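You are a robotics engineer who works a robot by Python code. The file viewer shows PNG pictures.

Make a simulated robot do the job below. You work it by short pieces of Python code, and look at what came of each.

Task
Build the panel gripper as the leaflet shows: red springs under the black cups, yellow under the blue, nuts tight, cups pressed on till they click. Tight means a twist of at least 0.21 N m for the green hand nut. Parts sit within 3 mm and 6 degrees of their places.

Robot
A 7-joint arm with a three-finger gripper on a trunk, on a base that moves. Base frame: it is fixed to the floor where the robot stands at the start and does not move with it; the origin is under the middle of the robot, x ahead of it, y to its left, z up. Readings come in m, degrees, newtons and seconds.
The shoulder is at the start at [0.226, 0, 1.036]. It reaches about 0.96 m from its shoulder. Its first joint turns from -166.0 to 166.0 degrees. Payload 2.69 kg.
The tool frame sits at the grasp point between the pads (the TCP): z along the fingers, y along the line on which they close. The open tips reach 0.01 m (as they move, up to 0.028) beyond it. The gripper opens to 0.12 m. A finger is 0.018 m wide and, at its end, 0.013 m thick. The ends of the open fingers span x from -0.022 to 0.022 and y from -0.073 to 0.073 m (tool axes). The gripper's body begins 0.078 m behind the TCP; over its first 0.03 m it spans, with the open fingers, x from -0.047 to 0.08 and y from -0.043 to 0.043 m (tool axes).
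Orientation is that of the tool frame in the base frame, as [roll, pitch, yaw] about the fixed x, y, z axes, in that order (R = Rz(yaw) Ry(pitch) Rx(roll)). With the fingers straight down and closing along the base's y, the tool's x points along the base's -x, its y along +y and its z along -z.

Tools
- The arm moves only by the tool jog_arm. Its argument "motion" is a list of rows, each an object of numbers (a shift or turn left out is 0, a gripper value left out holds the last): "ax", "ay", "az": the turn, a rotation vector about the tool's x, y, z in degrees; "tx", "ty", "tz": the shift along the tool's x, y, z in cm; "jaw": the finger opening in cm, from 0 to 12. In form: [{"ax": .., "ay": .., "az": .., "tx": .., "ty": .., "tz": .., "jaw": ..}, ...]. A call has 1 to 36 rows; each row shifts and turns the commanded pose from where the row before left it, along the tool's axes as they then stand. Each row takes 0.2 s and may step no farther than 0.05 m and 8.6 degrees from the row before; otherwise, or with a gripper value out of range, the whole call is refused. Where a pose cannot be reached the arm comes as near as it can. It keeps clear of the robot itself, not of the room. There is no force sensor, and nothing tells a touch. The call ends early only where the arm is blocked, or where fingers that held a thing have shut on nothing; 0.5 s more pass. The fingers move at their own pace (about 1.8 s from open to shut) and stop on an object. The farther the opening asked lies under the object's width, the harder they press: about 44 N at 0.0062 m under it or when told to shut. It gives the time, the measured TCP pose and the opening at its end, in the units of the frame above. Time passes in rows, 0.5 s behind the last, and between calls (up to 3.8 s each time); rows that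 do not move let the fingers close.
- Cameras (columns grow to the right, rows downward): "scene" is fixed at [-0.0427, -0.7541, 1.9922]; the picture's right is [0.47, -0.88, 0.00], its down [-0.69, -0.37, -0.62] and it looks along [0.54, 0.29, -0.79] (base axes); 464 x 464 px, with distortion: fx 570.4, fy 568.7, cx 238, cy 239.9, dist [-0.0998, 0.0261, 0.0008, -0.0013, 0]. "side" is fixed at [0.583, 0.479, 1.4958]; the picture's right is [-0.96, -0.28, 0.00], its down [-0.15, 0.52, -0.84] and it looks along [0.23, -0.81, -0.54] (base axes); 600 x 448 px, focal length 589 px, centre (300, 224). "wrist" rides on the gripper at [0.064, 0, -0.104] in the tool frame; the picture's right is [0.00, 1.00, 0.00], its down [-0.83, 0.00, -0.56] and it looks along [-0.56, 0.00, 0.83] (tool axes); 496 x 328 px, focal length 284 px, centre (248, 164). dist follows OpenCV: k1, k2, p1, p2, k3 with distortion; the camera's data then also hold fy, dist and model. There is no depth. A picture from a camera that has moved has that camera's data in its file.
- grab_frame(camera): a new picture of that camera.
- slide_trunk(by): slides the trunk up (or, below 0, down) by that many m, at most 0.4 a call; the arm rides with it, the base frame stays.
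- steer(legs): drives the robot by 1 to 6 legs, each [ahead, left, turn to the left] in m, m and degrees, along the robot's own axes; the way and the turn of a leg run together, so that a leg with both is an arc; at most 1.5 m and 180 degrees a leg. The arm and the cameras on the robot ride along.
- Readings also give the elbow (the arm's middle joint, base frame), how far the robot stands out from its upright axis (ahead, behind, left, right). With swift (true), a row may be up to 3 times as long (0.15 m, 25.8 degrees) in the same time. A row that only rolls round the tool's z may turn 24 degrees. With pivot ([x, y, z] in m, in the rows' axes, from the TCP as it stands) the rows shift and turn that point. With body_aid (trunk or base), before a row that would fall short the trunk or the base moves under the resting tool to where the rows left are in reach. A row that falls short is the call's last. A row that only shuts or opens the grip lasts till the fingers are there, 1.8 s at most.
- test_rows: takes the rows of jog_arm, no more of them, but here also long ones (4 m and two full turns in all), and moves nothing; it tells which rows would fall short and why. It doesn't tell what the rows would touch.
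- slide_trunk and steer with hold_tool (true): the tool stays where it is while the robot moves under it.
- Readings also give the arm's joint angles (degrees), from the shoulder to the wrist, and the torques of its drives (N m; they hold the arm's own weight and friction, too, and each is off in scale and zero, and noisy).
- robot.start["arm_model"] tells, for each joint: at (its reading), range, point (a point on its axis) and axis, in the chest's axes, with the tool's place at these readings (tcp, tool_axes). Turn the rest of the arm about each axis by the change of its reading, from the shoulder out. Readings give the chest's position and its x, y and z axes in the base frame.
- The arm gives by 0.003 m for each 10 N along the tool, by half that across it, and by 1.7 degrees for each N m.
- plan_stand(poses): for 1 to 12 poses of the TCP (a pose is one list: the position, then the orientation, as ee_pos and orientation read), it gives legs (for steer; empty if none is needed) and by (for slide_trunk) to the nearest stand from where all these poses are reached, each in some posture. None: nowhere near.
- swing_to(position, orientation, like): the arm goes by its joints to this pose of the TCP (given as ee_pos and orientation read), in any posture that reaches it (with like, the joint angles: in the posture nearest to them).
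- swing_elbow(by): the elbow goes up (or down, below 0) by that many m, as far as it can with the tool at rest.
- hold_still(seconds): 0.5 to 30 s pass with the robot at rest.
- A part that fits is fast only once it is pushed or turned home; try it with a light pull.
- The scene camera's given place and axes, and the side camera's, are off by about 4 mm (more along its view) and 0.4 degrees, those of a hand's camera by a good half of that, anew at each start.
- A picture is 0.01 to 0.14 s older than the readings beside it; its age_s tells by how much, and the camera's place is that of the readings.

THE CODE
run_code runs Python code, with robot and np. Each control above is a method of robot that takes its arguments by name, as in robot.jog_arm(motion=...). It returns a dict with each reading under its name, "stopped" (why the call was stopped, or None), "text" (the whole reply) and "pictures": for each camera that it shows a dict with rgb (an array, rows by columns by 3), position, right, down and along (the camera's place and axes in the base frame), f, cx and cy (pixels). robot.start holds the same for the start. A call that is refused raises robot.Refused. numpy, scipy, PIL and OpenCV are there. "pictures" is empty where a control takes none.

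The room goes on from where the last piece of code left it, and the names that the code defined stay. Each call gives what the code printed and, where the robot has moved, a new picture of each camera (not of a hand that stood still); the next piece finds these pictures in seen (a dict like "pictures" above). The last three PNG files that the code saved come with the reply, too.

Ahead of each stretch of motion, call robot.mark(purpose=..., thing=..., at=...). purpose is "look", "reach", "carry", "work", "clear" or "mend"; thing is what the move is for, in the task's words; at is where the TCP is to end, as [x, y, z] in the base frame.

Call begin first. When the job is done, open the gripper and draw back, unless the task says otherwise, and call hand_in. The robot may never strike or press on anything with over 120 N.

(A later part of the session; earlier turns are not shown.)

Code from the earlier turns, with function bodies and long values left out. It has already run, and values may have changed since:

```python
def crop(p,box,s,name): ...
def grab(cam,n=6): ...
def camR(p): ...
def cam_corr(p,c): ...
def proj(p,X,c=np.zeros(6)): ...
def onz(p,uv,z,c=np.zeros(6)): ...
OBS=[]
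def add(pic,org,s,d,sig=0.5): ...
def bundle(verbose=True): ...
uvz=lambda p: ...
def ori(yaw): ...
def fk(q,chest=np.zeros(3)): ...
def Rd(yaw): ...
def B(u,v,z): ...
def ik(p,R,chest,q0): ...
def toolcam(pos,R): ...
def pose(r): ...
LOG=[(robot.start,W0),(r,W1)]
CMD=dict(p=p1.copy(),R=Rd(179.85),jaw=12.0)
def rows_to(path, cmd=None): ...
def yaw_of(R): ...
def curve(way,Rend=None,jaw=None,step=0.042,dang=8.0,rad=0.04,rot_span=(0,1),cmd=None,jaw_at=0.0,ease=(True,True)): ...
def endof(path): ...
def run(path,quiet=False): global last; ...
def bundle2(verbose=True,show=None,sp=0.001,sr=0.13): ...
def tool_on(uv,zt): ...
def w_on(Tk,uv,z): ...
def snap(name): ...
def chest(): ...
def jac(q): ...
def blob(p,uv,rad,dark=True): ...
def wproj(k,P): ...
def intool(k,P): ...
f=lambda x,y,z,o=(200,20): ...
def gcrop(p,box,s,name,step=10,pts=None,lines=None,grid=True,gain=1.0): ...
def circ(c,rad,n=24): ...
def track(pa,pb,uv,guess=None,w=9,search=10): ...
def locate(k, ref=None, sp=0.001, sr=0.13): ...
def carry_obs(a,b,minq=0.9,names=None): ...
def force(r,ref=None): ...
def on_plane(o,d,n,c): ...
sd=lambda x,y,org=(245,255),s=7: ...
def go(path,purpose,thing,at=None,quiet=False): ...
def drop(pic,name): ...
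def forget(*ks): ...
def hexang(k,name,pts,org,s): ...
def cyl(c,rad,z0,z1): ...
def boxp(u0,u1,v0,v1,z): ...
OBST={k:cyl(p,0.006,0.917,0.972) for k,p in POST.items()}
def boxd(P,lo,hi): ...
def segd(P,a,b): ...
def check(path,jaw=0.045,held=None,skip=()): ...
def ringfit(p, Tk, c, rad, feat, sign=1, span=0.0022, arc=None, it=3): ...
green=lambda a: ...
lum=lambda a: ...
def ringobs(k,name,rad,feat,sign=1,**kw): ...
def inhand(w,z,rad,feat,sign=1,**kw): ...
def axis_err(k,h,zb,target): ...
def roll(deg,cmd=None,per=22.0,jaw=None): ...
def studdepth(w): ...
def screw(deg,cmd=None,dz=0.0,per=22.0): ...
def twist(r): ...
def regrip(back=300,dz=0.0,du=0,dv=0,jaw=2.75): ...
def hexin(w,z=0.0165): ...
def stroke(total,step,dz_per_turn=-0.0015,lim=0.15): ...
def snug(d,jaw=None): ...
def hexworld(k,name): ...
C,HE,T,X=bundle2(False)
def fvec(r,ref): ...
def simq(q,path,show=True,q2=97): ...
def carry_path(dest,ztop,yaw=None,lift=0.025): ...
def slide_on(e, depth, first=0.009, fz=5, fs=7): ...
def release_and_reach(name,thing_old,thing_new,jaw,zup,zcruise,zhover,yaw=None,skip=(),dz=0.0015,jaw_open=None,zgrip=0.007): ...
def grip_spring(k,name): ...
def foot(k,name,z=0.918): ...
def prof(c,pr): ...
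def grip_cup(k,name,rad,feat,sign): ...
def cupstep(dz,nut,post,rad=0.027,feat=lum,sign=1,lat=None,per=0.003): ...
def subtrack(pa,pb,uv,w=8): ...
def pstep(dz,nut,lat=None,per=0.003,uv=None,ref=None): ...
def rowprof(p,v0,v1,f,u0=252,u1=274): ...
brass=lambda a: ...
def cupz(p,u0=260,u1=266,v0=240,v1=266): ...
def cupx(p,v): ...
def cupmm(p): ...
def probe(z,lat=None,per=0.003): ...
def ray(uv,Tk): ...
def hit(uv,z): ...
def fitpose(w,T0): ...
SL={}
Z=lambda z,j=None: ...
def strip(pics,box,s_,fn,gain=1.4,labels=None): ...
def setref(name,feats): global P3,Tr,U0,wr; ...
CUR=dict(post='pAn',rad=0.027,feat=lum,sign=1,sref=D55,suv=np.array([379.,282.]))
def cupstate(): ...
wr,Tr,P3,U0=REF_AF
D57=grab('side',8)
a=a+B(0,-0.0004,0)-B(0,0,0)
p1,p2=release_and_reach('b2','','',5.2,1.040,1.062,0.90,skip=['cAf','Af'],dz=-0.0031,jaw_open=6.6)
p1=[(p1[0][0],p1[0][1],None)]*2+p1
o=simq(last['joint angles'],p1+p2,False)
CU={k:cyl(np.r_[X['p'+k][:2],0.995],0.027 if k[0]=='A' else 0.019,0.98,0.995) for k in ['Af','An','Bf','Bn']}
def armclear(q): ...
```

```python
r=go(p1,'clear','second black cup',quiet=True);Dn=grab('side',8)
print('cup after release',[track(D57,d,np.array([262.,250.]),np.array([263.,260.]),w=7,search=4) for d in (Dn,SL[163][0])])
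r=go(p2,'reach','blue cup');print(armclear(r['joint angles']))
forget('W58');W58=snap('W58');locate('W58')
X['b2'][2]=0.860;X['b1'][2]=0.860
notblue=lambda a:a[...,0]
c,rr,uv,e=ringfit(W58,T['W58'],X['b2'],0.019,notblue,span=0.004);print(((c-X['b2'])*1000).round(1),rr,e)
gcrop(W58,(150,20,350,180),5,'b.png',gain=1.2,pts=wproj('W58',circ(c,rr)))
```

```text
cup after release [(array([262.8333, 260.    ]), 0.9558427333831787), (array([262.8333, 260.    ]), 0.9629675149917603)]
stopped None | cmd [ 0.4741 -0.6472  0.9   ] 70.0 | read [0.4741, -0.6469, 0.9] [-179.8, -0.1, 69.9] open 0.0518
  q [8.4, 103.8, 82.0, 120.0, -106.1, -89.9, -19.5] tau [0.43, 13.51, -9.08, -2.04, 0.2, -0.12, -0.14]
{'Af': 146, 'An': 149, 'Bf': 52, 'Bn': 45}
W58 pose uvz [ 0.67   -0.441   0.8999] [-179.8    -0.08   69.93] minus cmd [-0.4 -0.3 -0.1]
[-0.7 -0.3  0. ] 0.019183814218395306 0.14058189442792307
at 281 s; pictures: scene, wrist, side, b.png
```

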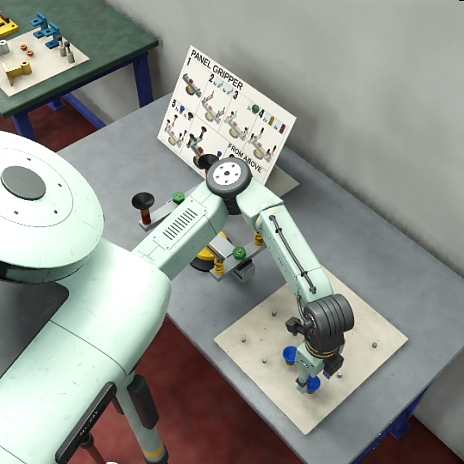

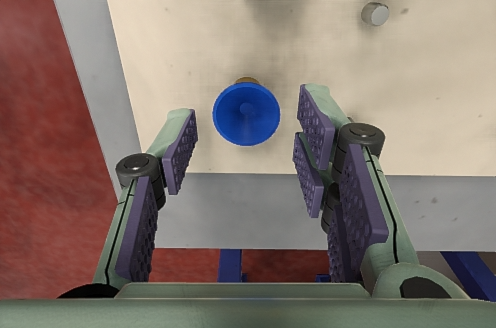

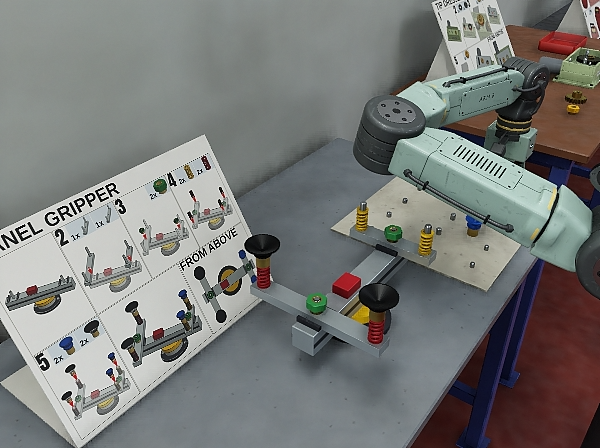

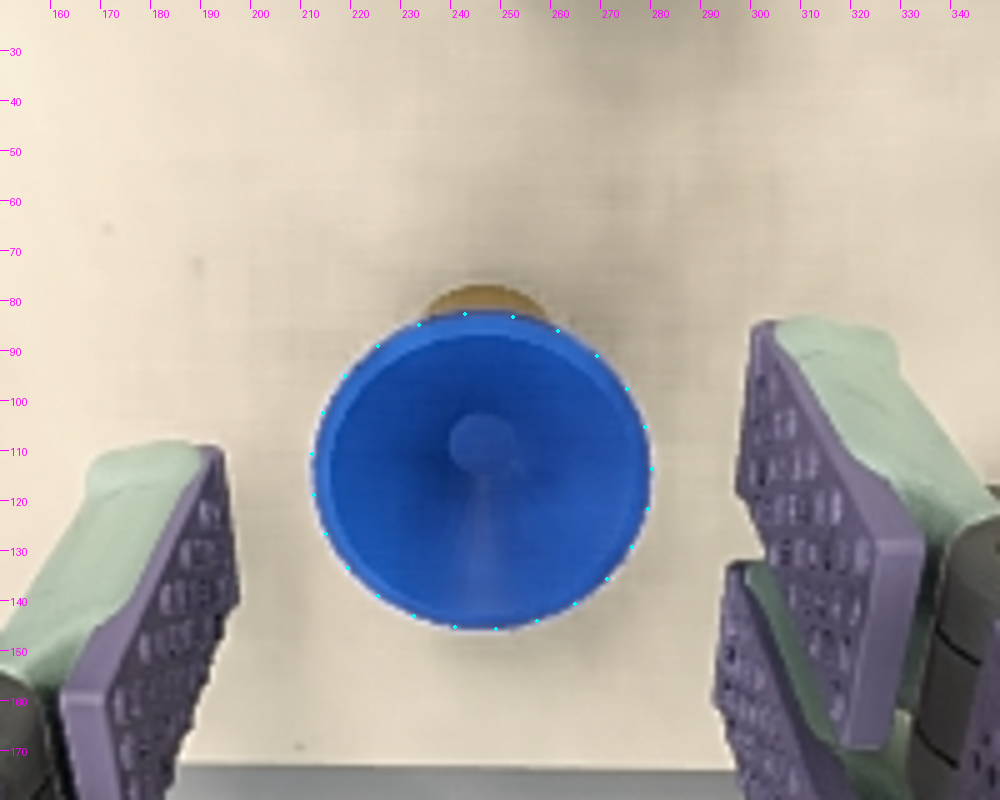

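```python
X['b2']=c.copy();ZC=0.015
robot.mark(purpose='reach',thing='blue cup',at=[float(c[0]),float(c[1]),0.875])
hc,off=grip_cup('W58','b2',0.019,notblue,1)
w=grab('wrist',4);inhand(w,ZC,0.019,lum);inhand(w,ZC,0.019,lambda a:a[...,0]-a[...,2])
hs=np.array([hc[0]-0.0002,hc[1],0.0518])
dest=X['pBf']-CMD['R']@hs+[0,0,0.004]
path=carry_path(dest,1.056)
OBST.pop('b2');check(path,jaw=0.037,held=(0.011,0.052))
```

```text
stopped None | cmd [ 0.4738 -0.6474  0.8751] 70.0 | read [0.4755, -0.6459, 0.8751] [-179.8, -0.1, 69.9] open 0.0358
  q [8.3, 102.5, 85.0, 121.2, -103.4, -87.7, -19.9] tau [1.39, 13.33, -9.03, -2.19, 0.14, -0.2, -0.09]
side force on tool (u,v) [-0.1  0.2] twist 0.01
in hand [-1.49 -0.03 15.  ] r 19.52 [246.12 139.81] e 0.16
in hand [-1.47 -0.11 15.  ] r 19.51 [245.97 139.77] e 0.17
in hand [-1.61 -0.04 15.  ] r 19.31 [246.11 140.02] e 0.09
18 rows; q end [ -35.   97.   59.  112. -110. -116.   27.] elbow [0.633 0.149 1.097] | nearest [(('held', 'Bf'), 4), (('arm', 'cAn'), 18), (('tips', 'Bf'), 27), (('tips', 'b1'), 35), (('arm', 'Bf'), 36)] | arm (18, 'cAn')
every row is in reach
at 283 s; pictures: scene, wrist, side, b.png
```

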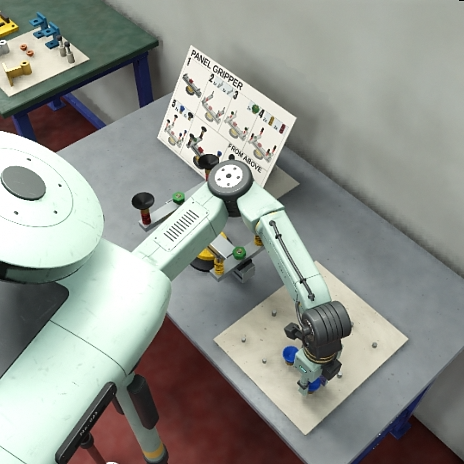

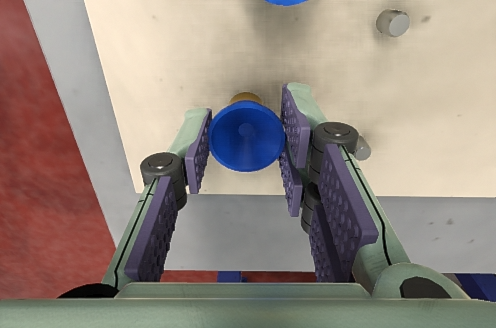

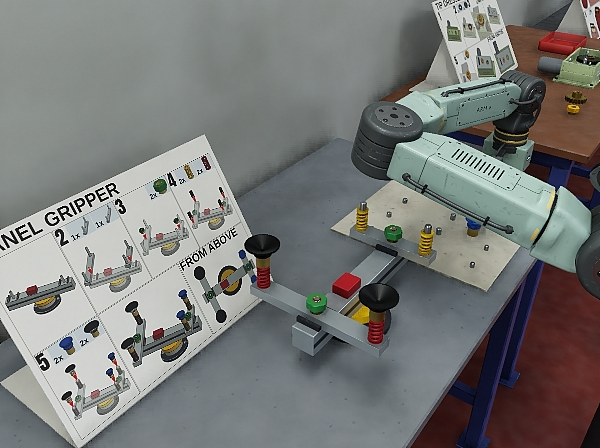

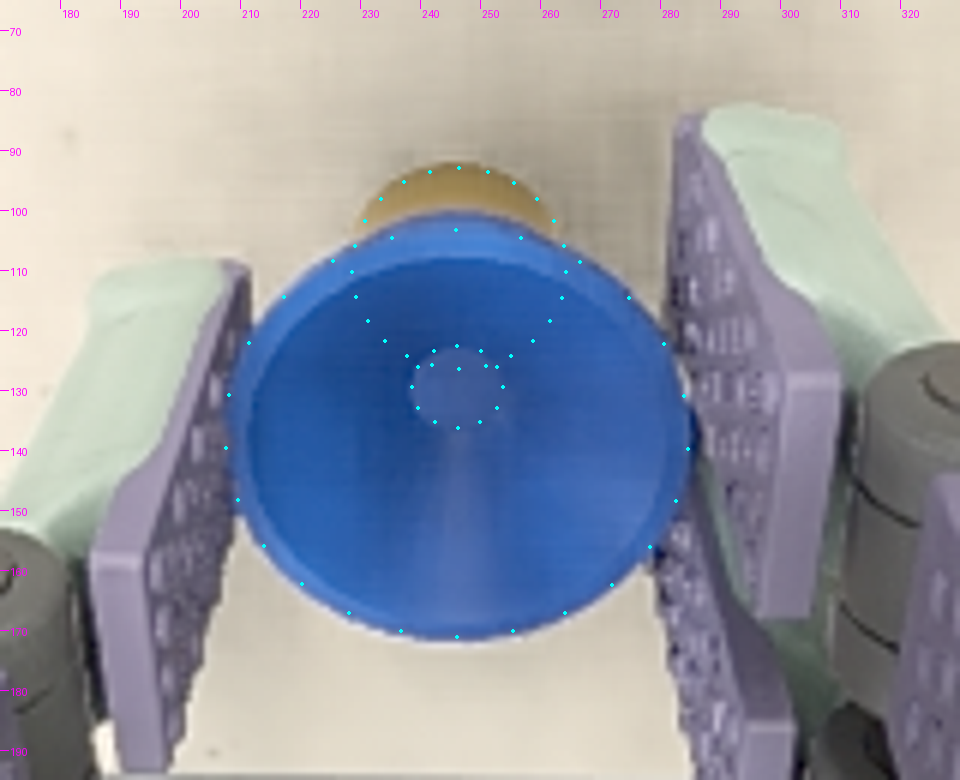

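```python
ZC=0.0137;rb=lambda a:a[...,0]-a[...,2]
hc,rr=inhand(w,ZC,0.019,rb)
hs=np.array([hc[0]+0.0001,hc[1],0.0510])
dest=X['pBf']-CMD['R']@hs+[0,0,0.0045]
path=carry_path(dest,1.056)
r=go(path,'carry','blue cup',at=dest-[0,0,0.0185]);REF=r;print(armclear(r['joint angles']))
forget('W59');W59=snap('W59');locate('W59');ringobs('W59','nB',0.008,green);locate('W59');inhand(W59,ZC,0.019,rb);e=axis_err('W59',hs,hs[2],X['pBf'])
gcrop(W59,(190,45,310,185),6,'a.png',gain=1.2,pts=np.r_[wproj('W59',np.r_[circ(np.r_[X['pBf'][:2],0.958],0.01),circ(np.r_[X['pBf'][:2],0.918],0.01)]),proj(HE,circ(hs,0.0106))])
gcrop(W59,(0,0,496,328),2.5,'b.png',step=20)
```

```text
in hand [-0.88 -0.02 13.7 ] r 19.11 [246.13 140.03] e 0.09
stopped None | cmd [ 0.7159 -0.3961  1.0281] 70.0 | read [0.718, -0.3958, 1.0283] [-179.9, -0.1, 69.9] open 0.0358
  q [-40.4, 106.5, 65.2, 111.7, -115.5, -105.7, 31.3] tau [1.25, 13.24, -8.32, -3.64, 0.08, -0.17, -0.16]
{'Af': 187, 'An': 76, 'Bf': 189, 'Bn': 165}
W59 pose uvz [ 0.8108 -0.1211  1.028 ] [-179.86   -0.06   69.93] minus cmd [ 1.6 -0.2 -0.1]
W59 nB [ 0.2 -0.8  0. ] r 7.80 [157.4  88.1] e 0.06
W59 pose uvz [ 0.8104 -0.1206  1.0279] [-179.84   -0.08   69.92] minus cmd [ 1.2  0.4 -0.1]
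in hand [-0.67 -0.01 13.7 ] r 19.10 [246.16 139.66] e 0.14
W59 target - part (u,v,z) mm [-1.05 -0.44 -4.36]
at 287 s; pictures: scene, wrist, side, a.png, b.png
```

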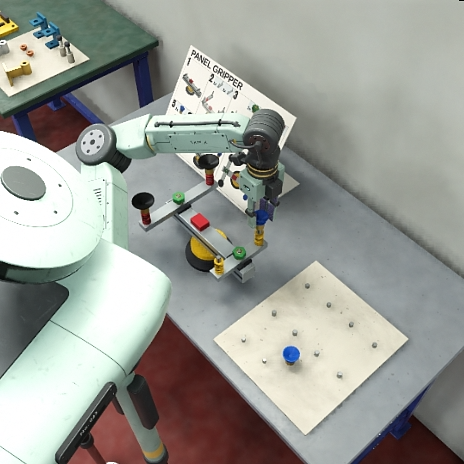

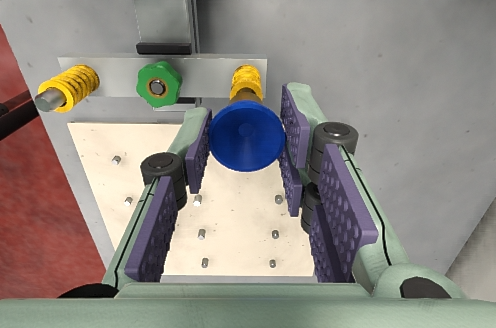

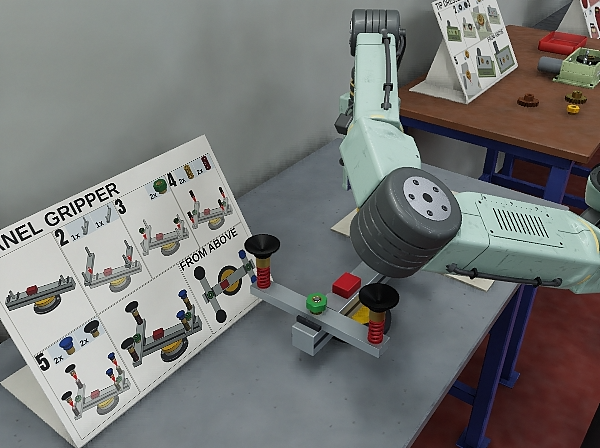

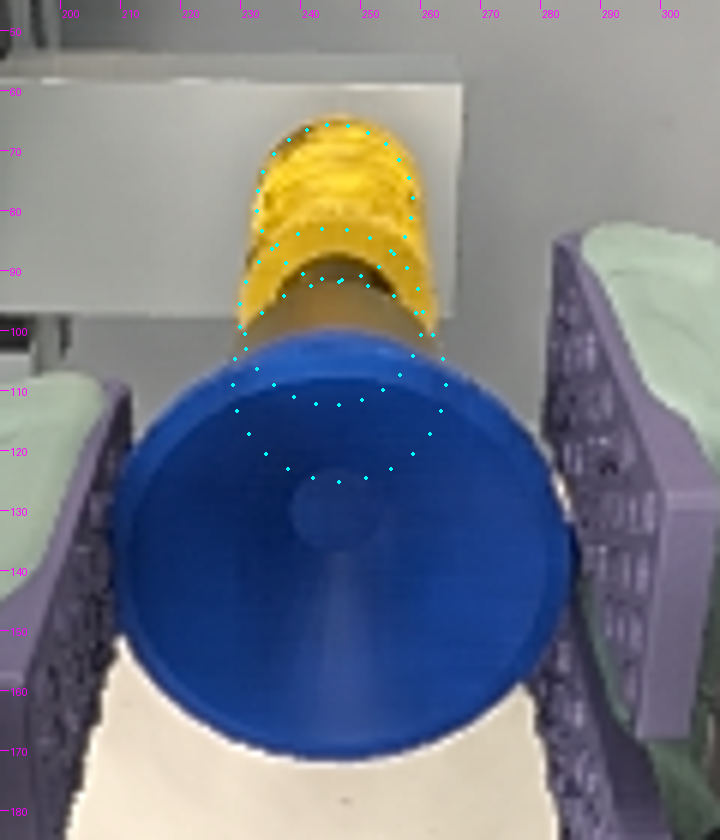

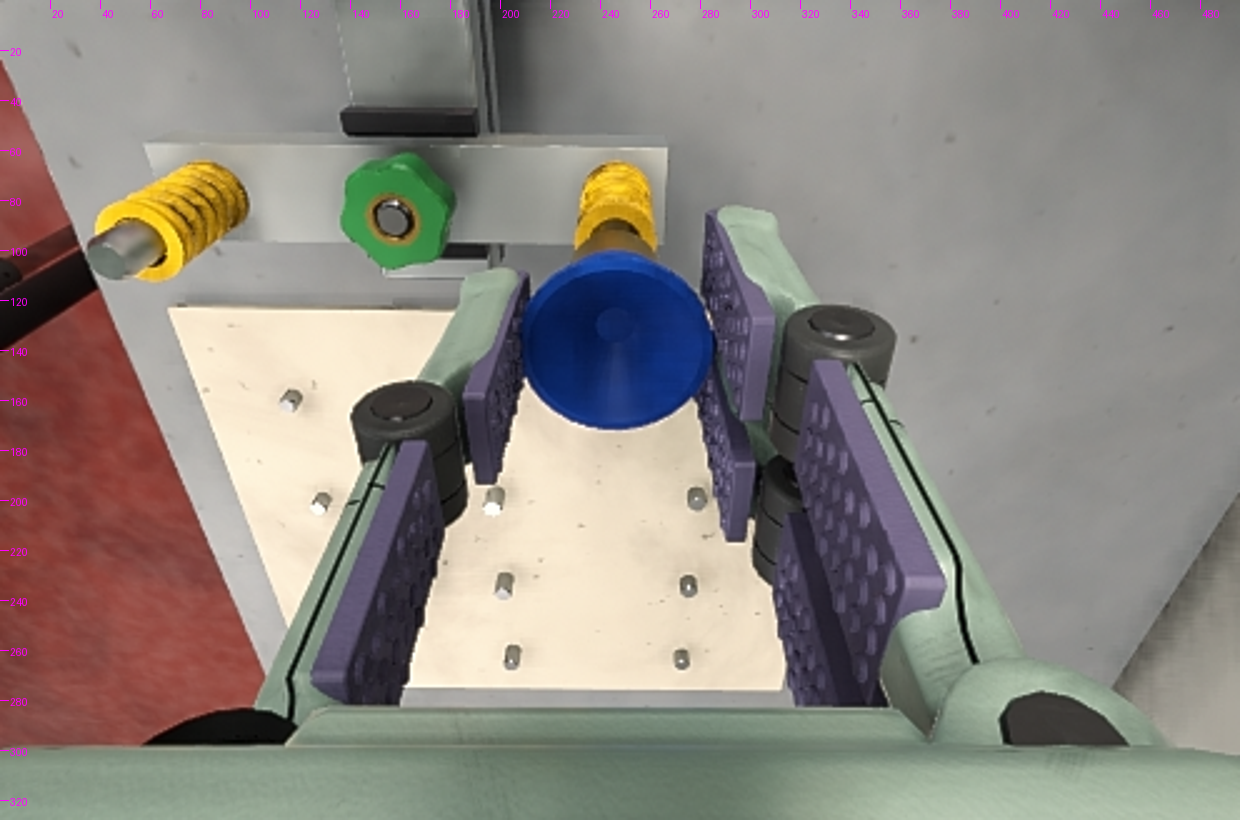

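```python
setref('W59',[((157,88),.939),((140,80),.939),((172,70),.939),((266,59),.918),((59,58),.918),((138,46),.912),((190,46),.912),((68,123),.8235),((116,160),.829),((128,201),.829),((197,201),.829),((279,199),.829),((202,234),.829),((275,234),.829),((205,263),.829),((272,263),.829),((246,66),.922),((44,103),.9726),((92,72),.922)])
CUR.update(post='pBf',rad=0.019,feat=rb,sref=None)
a=CMD['p']+B(-0.0007,-0.0003,0)-B(0,0,0);R=CMD['R']
r=go([Z(z) for z in (1.026,1.0225,1.0185,1.0145,1.012,1.0107,1.0097,1.0087,1.0077)],'work','blue cup: press it on',at=np.r_[a[:2],1.0087],quiet=True);F,P=cupstate()
if P[2]<1.0115 and F[2]<10:
    zt=min(P[2],1.009)-0.004
    r=run([Z((1.0077+zt)/2),Z(zt)],quiet=True);F,P=cupstate()
```

```text
168 cmd 1007.7 tcp [ 809.28 -120.43 1008.32] cmd-tcp -0.62 in hand [-0.71 -0.06] r 19.12 side None F [ 2.5 -1.5  2.9] tw -0.02 open 0.0358 e 0.08/15
169 cmd 1004.3 tcp [ 809.13 -120.5  1008.26] cmd-tcp -3.94 in hand [-0.74 -0.02] r 19.11 side None F [ 3.2 -1.1 11.2] tw -0.05 open 0.0358 e 0.09/15
at 290 s; pictures: scene, wrist, side
```

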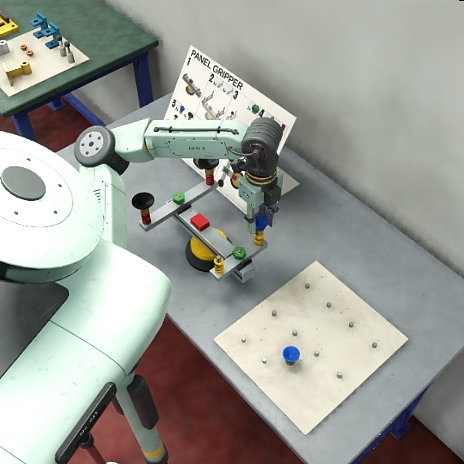

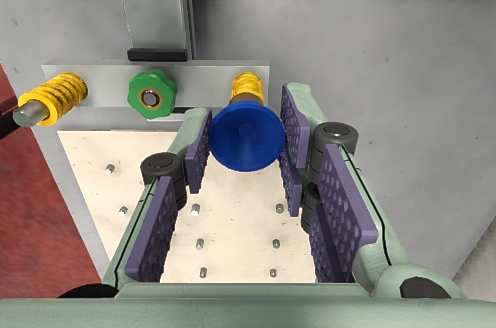

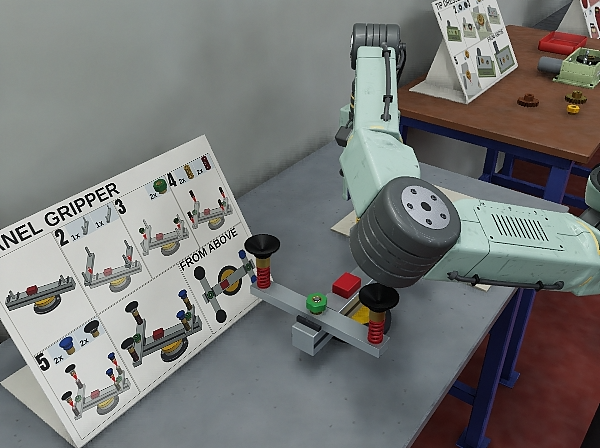

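```python
a=a+B(0.0005,-0.0002,0)-B(0,0,0)
r=go([Z(z) for z in (1.007,1.0095,1.0107,1.0115)],'work','blue cup: light pull to check the click',quiet=True);F,P2=cupstate()
```

```text
170 cmd 1011.5 tcp [ 809.61 -120.55 1011.77] cmd-tcp -0.27 in hand [-0.75 -0.05] r 19.07 side None F [ 0.5 -0.2 -1.6] tw 0.01 open 0.0358 e 0.05/15
at 291 s; pictures: scene, wrist, side
```

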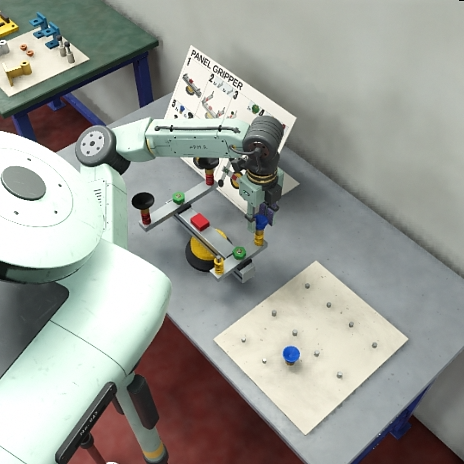

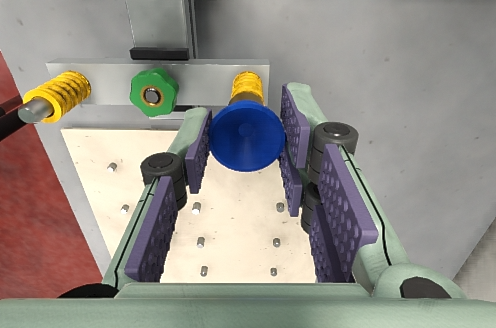

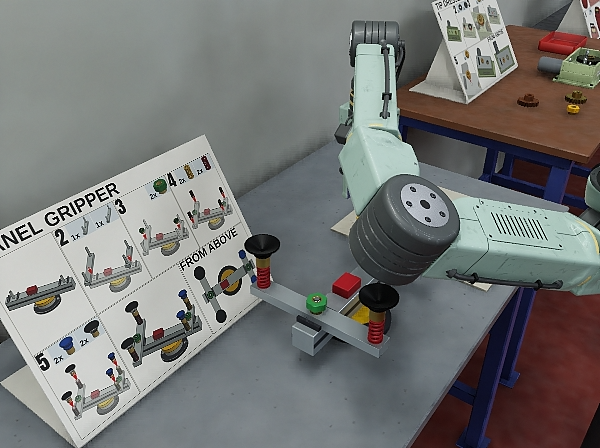

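```python
REF_BF=(wr,Tr,P3,U0)
hs=np.array([-0.0007,0.0,0.0504])
dest=X['pBn']-CMD['R']@hs+[0,0,0.0045]
path=carry_path(dest,1.052,lift=0.018)
check(path[5:],jaw=0.037,held=(0.011,0.052))
r=go(path,'mend','blue cup: lift it clear and carry it to the near post',at=dest-[0,0,0.019]);REF=r;print(armclear(r['joint angles']))
forget('W60');W60=snap('W60');locate('W60');ringobs('W60','nB',0.008,green);locate('W60');inhand(W60,ZC,0.019,rb);e=axis_err('W60',hs,hs[2],X['pBn'])
gcrop(W60,(190,45,310,185),6,'a.png',gain=1.2,pts=np.r_[wproj('W60',np.r_[circ(np.r_[X['pBn'][:2],0.958],0.01),circ(np.r_[X['pBn'][:2],0.918],0.01)]),proj(HE,circ(hs,0.0106))])
gcrop(W60,(0,0,496,328),2.5,'b.png',step=20)
```

```text
4 rows; q end [ -45.   97.   50.  132. -124. -113.   14.] elbow [0.579 0.184 1.101] | nearest [(('held', 'Bn'), 3), (('tips', 'Bn'), 26), (('arm', 'cAn'), 29), (('held', 'barB'), 57), (('held', 'sB'), 58)] | arm (29, 'cAn')
every row is in reach
stopped None | cmd [ 0.5995 -0.3533  1.0275] 70.0 | read [0.6014, -0.3529, 1.0258] [-179.9, -0.2, 70.0] open 0.0358
  q [-52.1, 105.3, 53.6, 131.7, -126.9, -104.7, 20.3] tau [1.06, 11.4, -6.86, -4.58, 0.08, -0.12, -0.08]
{'Af': 243, 'An': 105, 'Bf': 223, 'Bn': 186}
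W60 pose uvz [ 0.6869 -0.121   1.0263] [-179.78   -0.16   69.98] minus cmd [ 1.7  0.6 -1.2]
W60 nB [ 0.5 -0.1  0. ] r 7.86 [332.9  90. ] e 0.05
W60 pose uvz [ 0.6865 -0.1211  1.0262] [-179.76   -0.16   69.98] minus cmd [ 1.4  0.5 -1.3]
in hand [-0.77 -0.01 13.7 ] r 19.06 [246.15 139.82] e 0.11
W60 target - part (u,v,z) mm [-1.17 -0.61 -3.23]
at 293 s; pictures: scene, wrist, side, a.png, b.png
```

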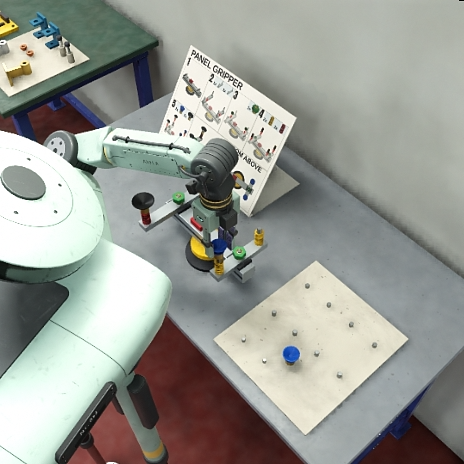

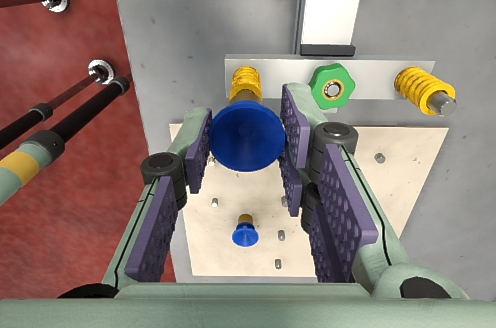

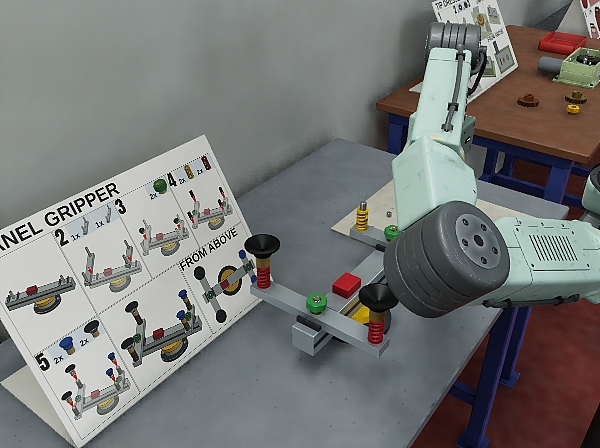

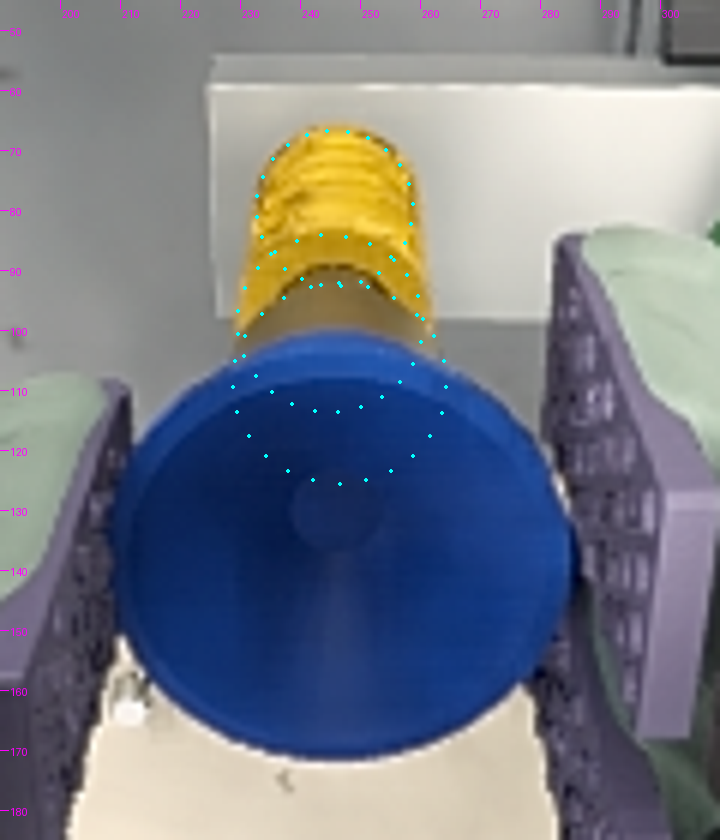

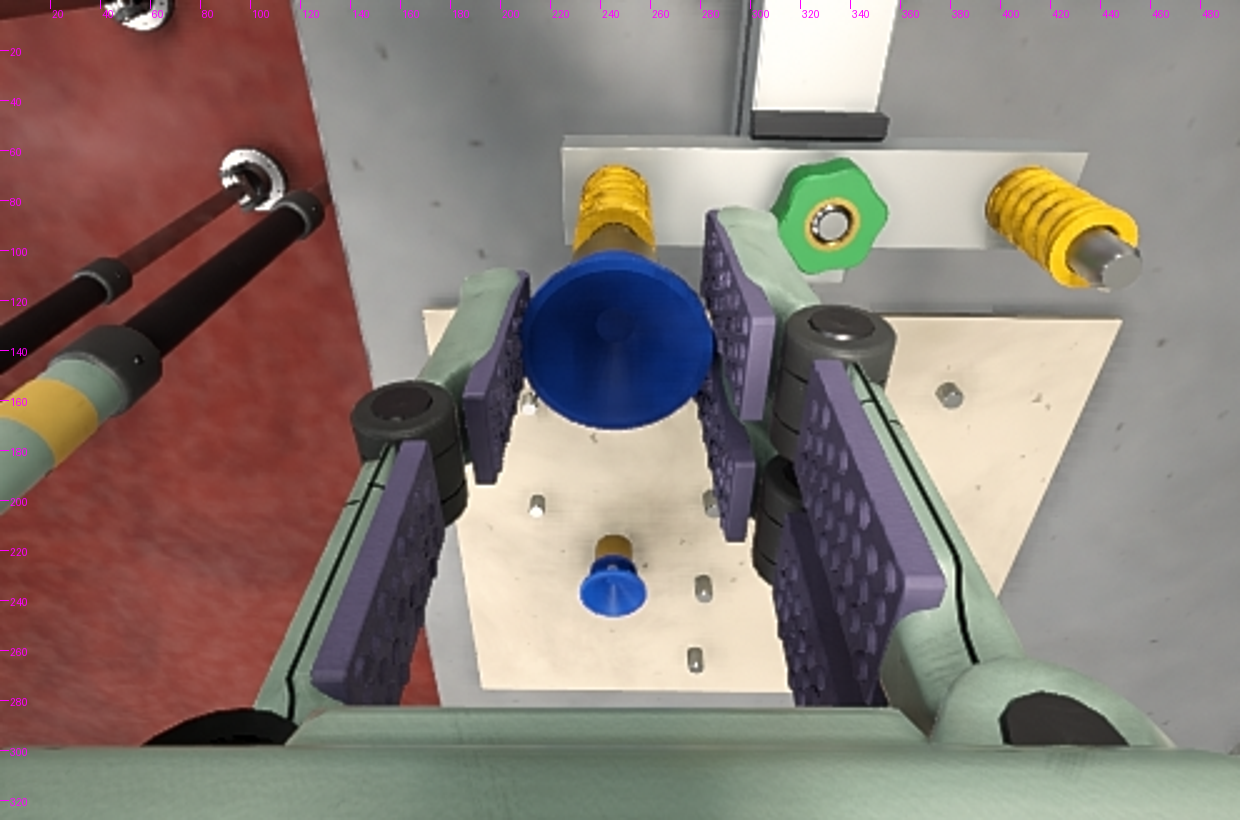

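```python
OBS.append(('W60','pBf',np.array([448.8,107.2]),0.6));locate('W60');e=axis_err('W60',hs,hs[2],X['pBn'])
setref('W60',[((333,90),.939),((350,80),.939),((322,70),.939),((225,59),.918),((434,61),.918),((302,47),.912),((353,48),.912),((170,124),.8235),((448,128),.8235),((380,158),.829),((215,202),.829),((281,235),.829),((278,264),.829),((193,275),.8235),((246,67),.922),((448,107),.9726),((400,74),.922),((98,68),.01)])
CUR.update(post='pBn')
a=CMD['p']+e*[0.85,0.85,0];R=CMD['R']
r=go([Z(z) for z in (1.0255,1.022,1.018,1.0145,1.012,1.0107,1.0098)],'work','blue cup: press it on',at=np.r_[a[:2],1.0083],quiet=True);F,P=cupstate()
```

```text
W60 pose uvz [ 0.6864 -0.1213  1.0269] [-179.8    -0.18   69.92] minus cmd [ 1.3  0.4 -0.6]
W60 target - part (u,v,z) mm [-1.13 -0.51 -3.89]
172 cmd 1009.8 tcp [ 685.05 -121.77 1009.81] cmd-tcp -0.01 in hand [-0.8  -0.01] r 19.06 side None F [3.5 0.7 0.4] tw 0.03 open 0.0358 e 0.09/16
at 295 s; pictures: scene, wrist, side
```

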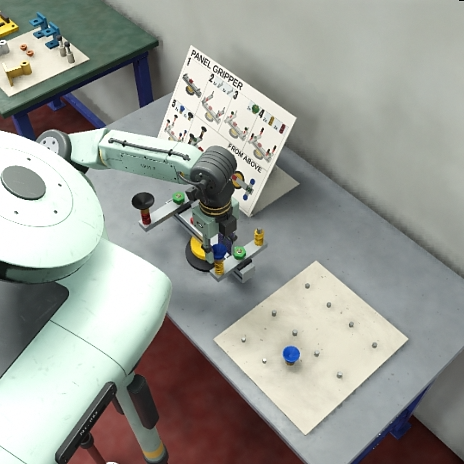

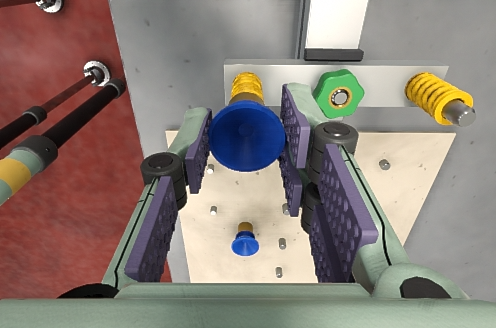

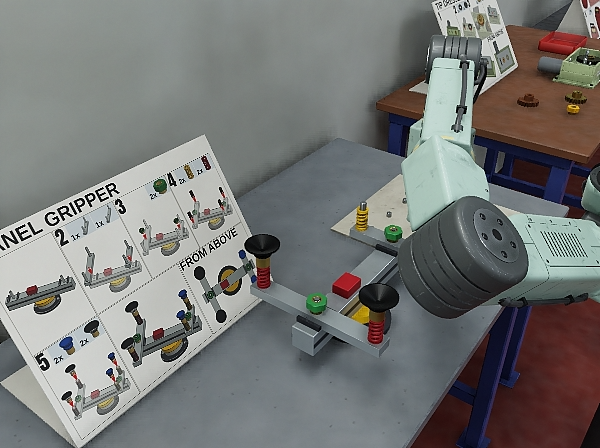

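```python
a=a+B(0.0006,0.0001,0)-B(0,0,0)
r=run([Z(1.0092)],quiet=True);F,P=cupstate()
r=run([Z(1.0083),Z(1.0075)],quiet=True);F,P=cupstate()
```

```text
173 cmd 1009.2 tcp [ 685.03 -121.8  1009.62] cmd-tcp -0.42 in hand [-0.73  0.01] r 19.07 side None F [1.9 0.2 1.7] tw 0.03 open 0.0358 e 0.11/17
174 cmd 1007.5 tcp [ 685.14 -121.35 1008.56] cmd-tcp -1.06 in hand [-0.87  0.04] r 19.01 side None F [ 3.  -0.6  2.4] tw 0.02 open 0.0358 e 0.11/17
at 296 s; pictures: scene, wrist, side
```

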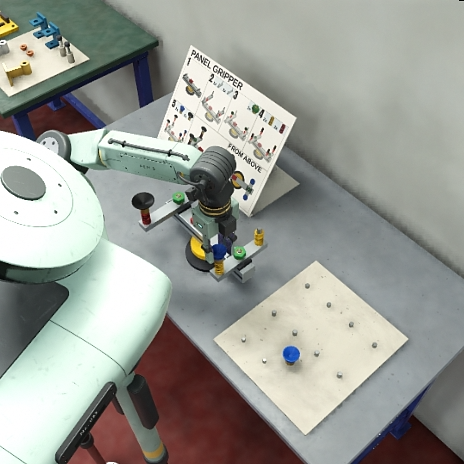

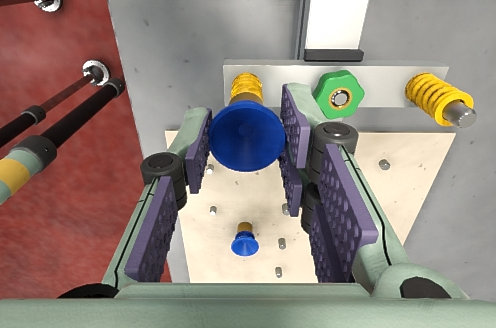

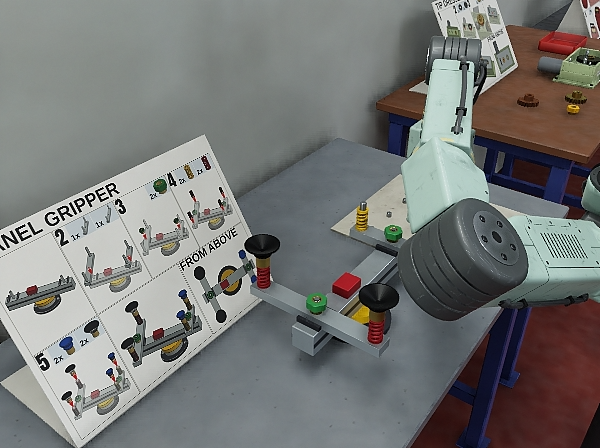

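```python
a=a+B(0.0007,-0.0001,0)-B(0,0,0)
r=run([Z(1.006),Z(1.0046)],quiet=True);F,P=cupstate()
r=go([Z(z) for z in (1.007,1.009,1.0100)],'work','blue cup: light pull to check the click',quiet=True);F,P2=cupstate()
if P2[2]<P[2]+0.0005:
    r=run([Z(1.0110)],quiet=True);F,P2=cupstate()
```

```text
175 cmd 1004.6 tcp [ 685.46 -121.38 1008.31] cmd-tcp -3.71 in hand [-0.8  -0.02] r 19.06 side None F [ 0.2  0.8 13.6] tw -0.02 open 0.0358 e 0.13/18
176 cmd 1010.0 tcp [ 685.43 -121.48 1008.29] cmd-tcp 1.71 in hand [-0.81  0.01] r 19.05 side None F [ 1.1 -0.1 -3.1] tw -0.02 open 0.0358 e 0.14/18
177 cmd 1011.0 tcp [ 685.51 -121.46 1008.43] cmd-tcp 2.57 in hand [-0.81  0.04] r 19.04 side None F [ 1.  -0.7 -6.9] tw 0.02 open 0.0358 e 0.17/18
at 298 s; pictures: scene, wrist, side
```

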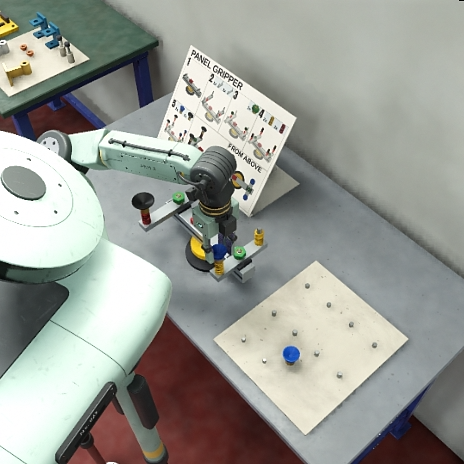

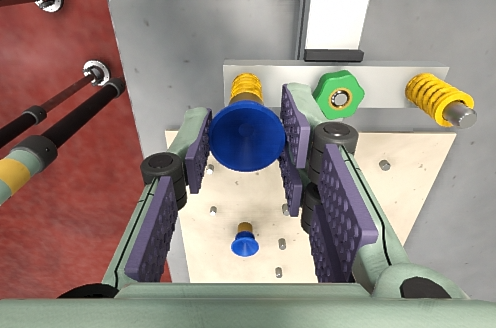

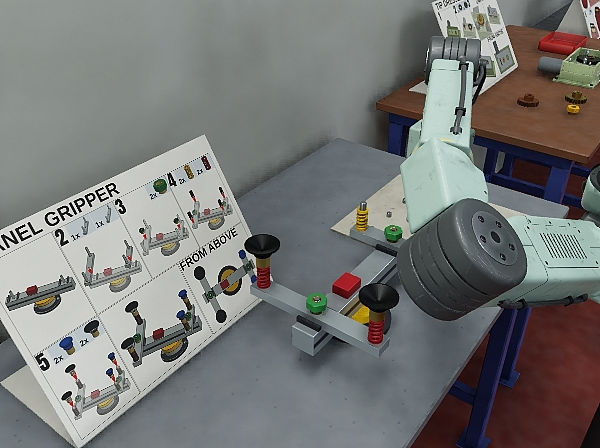

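```python
X['cBn']=np.r_[X['pBn'][:2],0.9947];OBST['cBn']=cyl(X['cBn'],0.019,0.98,0.995)
X['b1'][2]=0.861
p1,p2=release_and_reach('b1','','',5.2,1.038,1.052,0.90,skip=['cBn','Bn'],dz=-0.0026)
p1=[(p1[0][0],p1[0][1],None)]*2+p1
def rimworld(w,r,post,rad,feat):
    Tk,e,n=fitpose(w,pose(r));c,rr,uv,e2=ringfit(w,Tk,np.r_[X[post][:2],0.9947],rad,feat);print('rim',(uvz(c)*1000).round(2),'r %.2f'%(rr*1000),'e %.2f/%d'%(e,n))
rimworld(SL[177][1],LOG[177][0],'pBn',0.019,rb)
r=go(p1,'clear','blue cup',quiet=True);rimworld(grab('wrist',4),r,'pBn',0.019,rb)
r=go(p2,'reach','second blue cup');print(armclear(r['joint angles']))
forget('W61');W61=snap('W61');locate('W61')
c,rr,uv,e=ringfit(W61,T['W61'],X['b1'],0.019,rb,span=0.004);print(((c-X['b1'])*1000).round(1),rr,e)
gcrop(W61,(150,20,350,180),5,'b.png',gain=1.2,pts=wproj('W61',circ(c,rr)))
```

```text
14 rows; q end [  -4.   97.   76.  128. -104.  -96.  -16.] elbow [ 0.747 -0.011  1.087] | nearest [(('arm', 'cAn'), 22), (('tips', 'sB'), 42), (('arm', 'An'), 47), (('tips', 'barB'), 61), (('tips', 'beam'), 71)] | arm (22, 'cAn')
every row is in reach
rim [ 685.63 -122.27  994.7 ] r 19.05 e 0.17/18
rim [ 685.41 -121.81  994.7 ] r 19.00 e 0.05/15
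stopped None | cmd [ 0.5145 -0.5804  0.9   ] 70.0 | read [0.518, -0.5787, 0.8987] [-179.8, 0.0, 70.0] open 0.0519
  q [-6.3, 104.9, 80.1, 128.3, -107.9, -88.4, -13.2] tau [1.41, 12.5, -8.56, -2.52, 0.06, -0.1, -0.17]
{'Af': 107, 'An': 94, 'Bf': 96, 'Bn': 72}
W61 pose uvz [ 0.6876 -0.3623  0.8991] [-179.86   -0.03   69.97] minus cmd [ 2.8  1.8 -0.9]
[1.1 0.4 0. ] 0.018937422307123097 0.09711241960366594
at 302 s; pictures: scene, wrist, side, b.png
```

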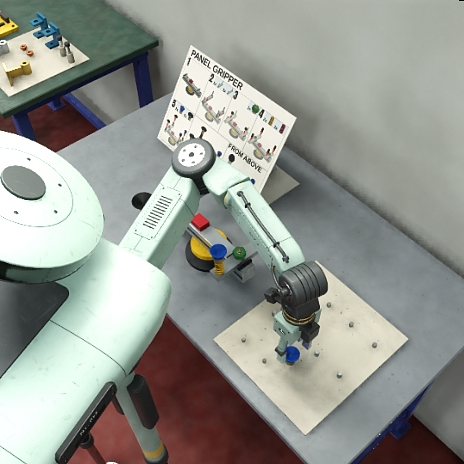

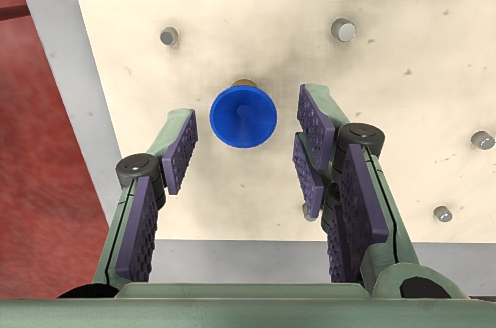

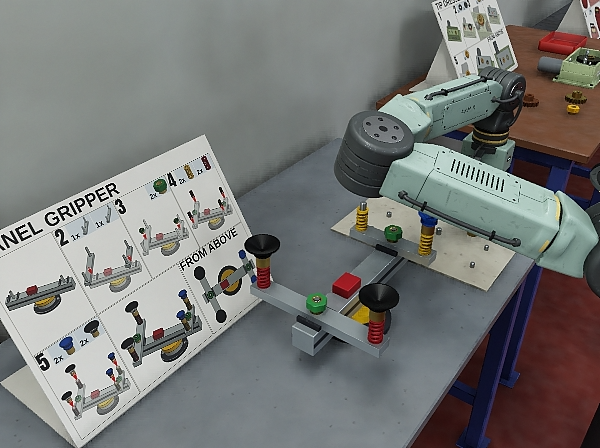

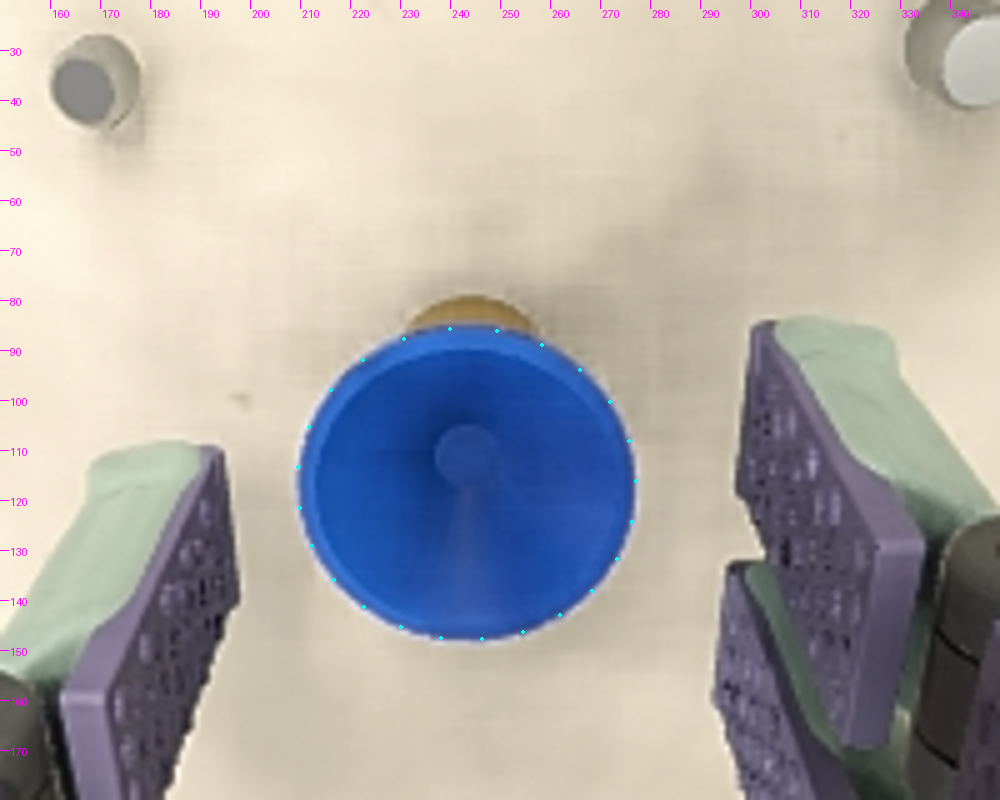

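```python
X['b1']=c.copy();ZC=0.0145
robot.mark(purpose='reach',thing='second blue cup',at=[float(c[0]),float(c[1]),0.8755])
hc,off=grip_cup('W61','b1',0.019,rb,1);print(armclear(last['joint angles']),(uvz(off)*1000).round(1))
```

```text
stopped None | cmd [ 0.5123 -0.5808  0.8764] 70.0 | read [0.5146, -0.5802, 0.8774] [-179.8, 0.0, 70.0] open 0.0364
  q [-5.7, 103.3, 83.0, 129.6, -104.8, -86.8, -14.4] tau [1.24, 11.96, -8.46, -2.21, 0.07, -0.18, -0.11]
side force on tool (u,v) [0.2 0.2] twist -0.01
in hand [ 0.1   0.32 14.5 ] r 18.96 [246.83 137.47] e 0.09
{'Af': 98, 'An': 88, 'Bf': 82, 'Bn': 64} [ 2.8  1.8 -0.9]
at 304 s; pictures: scene, wrist, side, b.png
```

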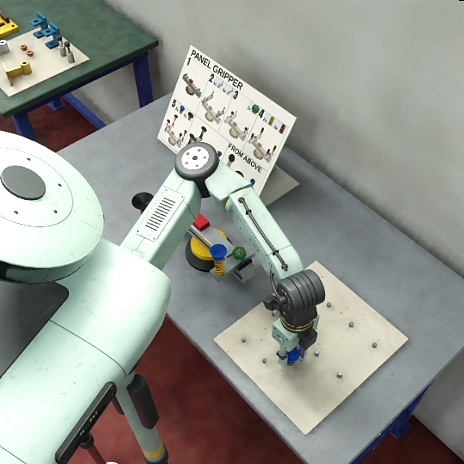

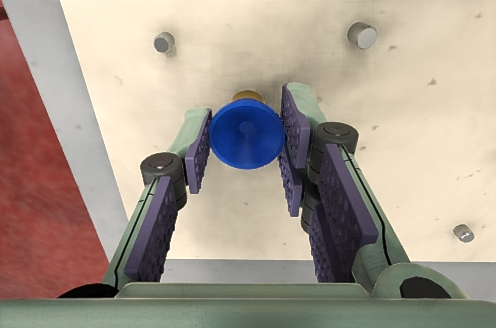

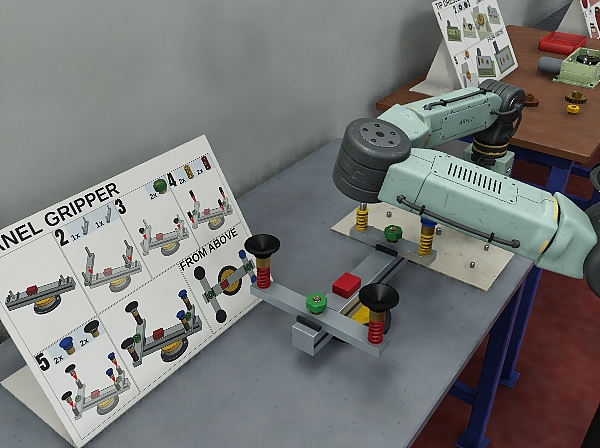

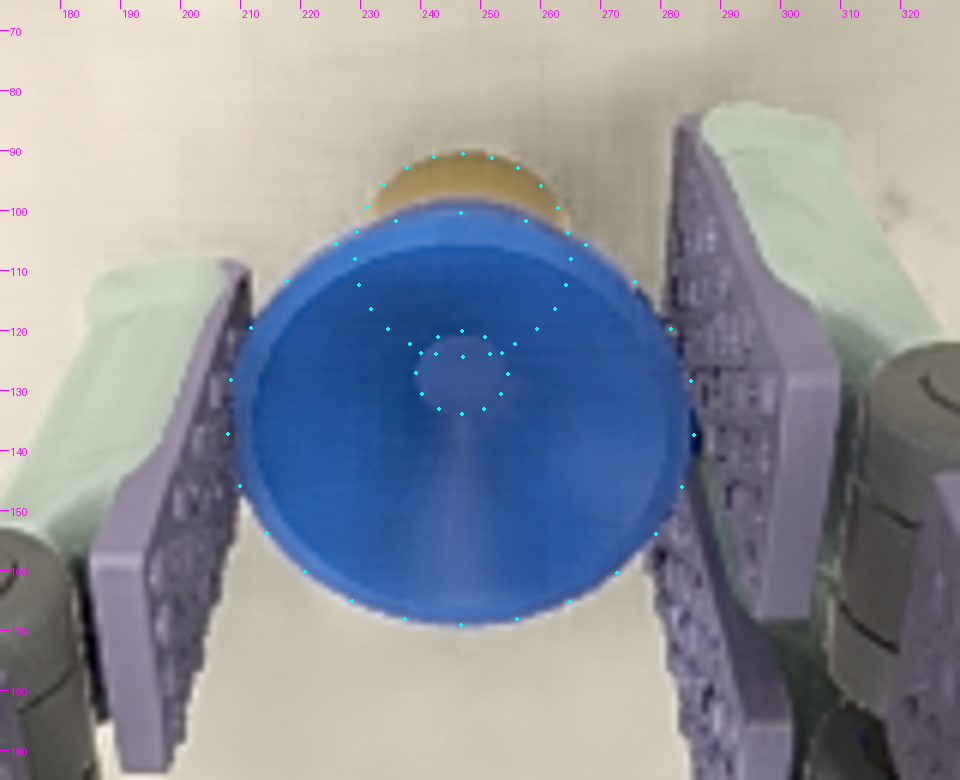

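```python
ZC=0.0151;hs=np.array([0.0005,0.0007,0.0518]);OBST.pop('b1')
dest=X['pBf']-CMD['R']@hs+[0,0,0.004]-(B(0.0017,0.0010,0)-B(0,0,0))
path=carry_path(dest,1.056);check(path,jaw=0.037,held=(0.011,0.052))
r=go(path,'carry','second blue cup',at=X['pBf']-CMD['R']@hs-[0,0,0.0145]);REF=r;print(armclear(r['joint angles']))
wr,Tr,P3,U0=REF_BF;CUR.update(post='pBf');F,P=cupstate()
forget('W62');W62=snap('W62');locate('W62');ringobs('W62','nB',0.008,green);locate('W62');e=axis_err('W62',hs,hs[2],X['pBf'])
gcrop(W62,(190,45,310,185),6,'a.png',gain=1.2,pts=np.r_[wproj('W62',np.r_[circ(np.r_[X['pBf'][:2],0.958],0.01),circ(np.r_[X['pBf'][:2],0.918],0.01)]),proj(HE,circ(hs,0.0106))])
```

```text
16 rows; q end [ -35.   97.   59.  112. -110. -116.   26.] elbow [0.634 0.148 1.098] | nearest [(('held', 'Bf'), 4), (('arm', 'cAn'), 18), (('tips', 'Bf'), 27), (('arm', 'cBn'), 35), (('arm', 'An'), 44)] | arm (18, 'cAn')
every row is in reach
stopped None | cmd [ 0.7129 -0.3974  1.0284] 70.0 | read [0.712, -0.3964, 1.0277] [-179.8, -0.1, 70.0] open 0.0364
  q [-41.0, 106.7, 64.9, 112.9, -116.0, -105.3, 30.6] tau [1.41, 12.96, -8.58, -3.55, 0.01, -0.19, -0.11]
{'Af': 190, 'An': 78, 'Bf': 190, 'Bn': 166}
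181 cmd 1028.4 tcp [ 804.65 -122.05 1026.67] cmd-tcp 1.69 in hand [-0.14  0.36] r 18.99 side None F [ 0.  0. -0.] tw 0.00 open 0.0364 e 0.08/14
W62 pose uvz [ 0.8046 -0.1221  1.0273] [-179.88   -0.1    69.99] minus cmd [-2.2  1.1 -1.1]
W62 nB [-0.4 -0.5  0. ] r 7.82 [164.7  87. ] e 0.08
W62 pose uvz [ 0.8047 -0.1217  1.0271] [-179.89   -0.11   69.99] minus cmd [-2.1  1.5 -1.2]
W62 target - part (u,v,z) mm [ 3.88 -0.64 -2.77]
at 308 s; pictures: scene, wrist, side, a.png
```

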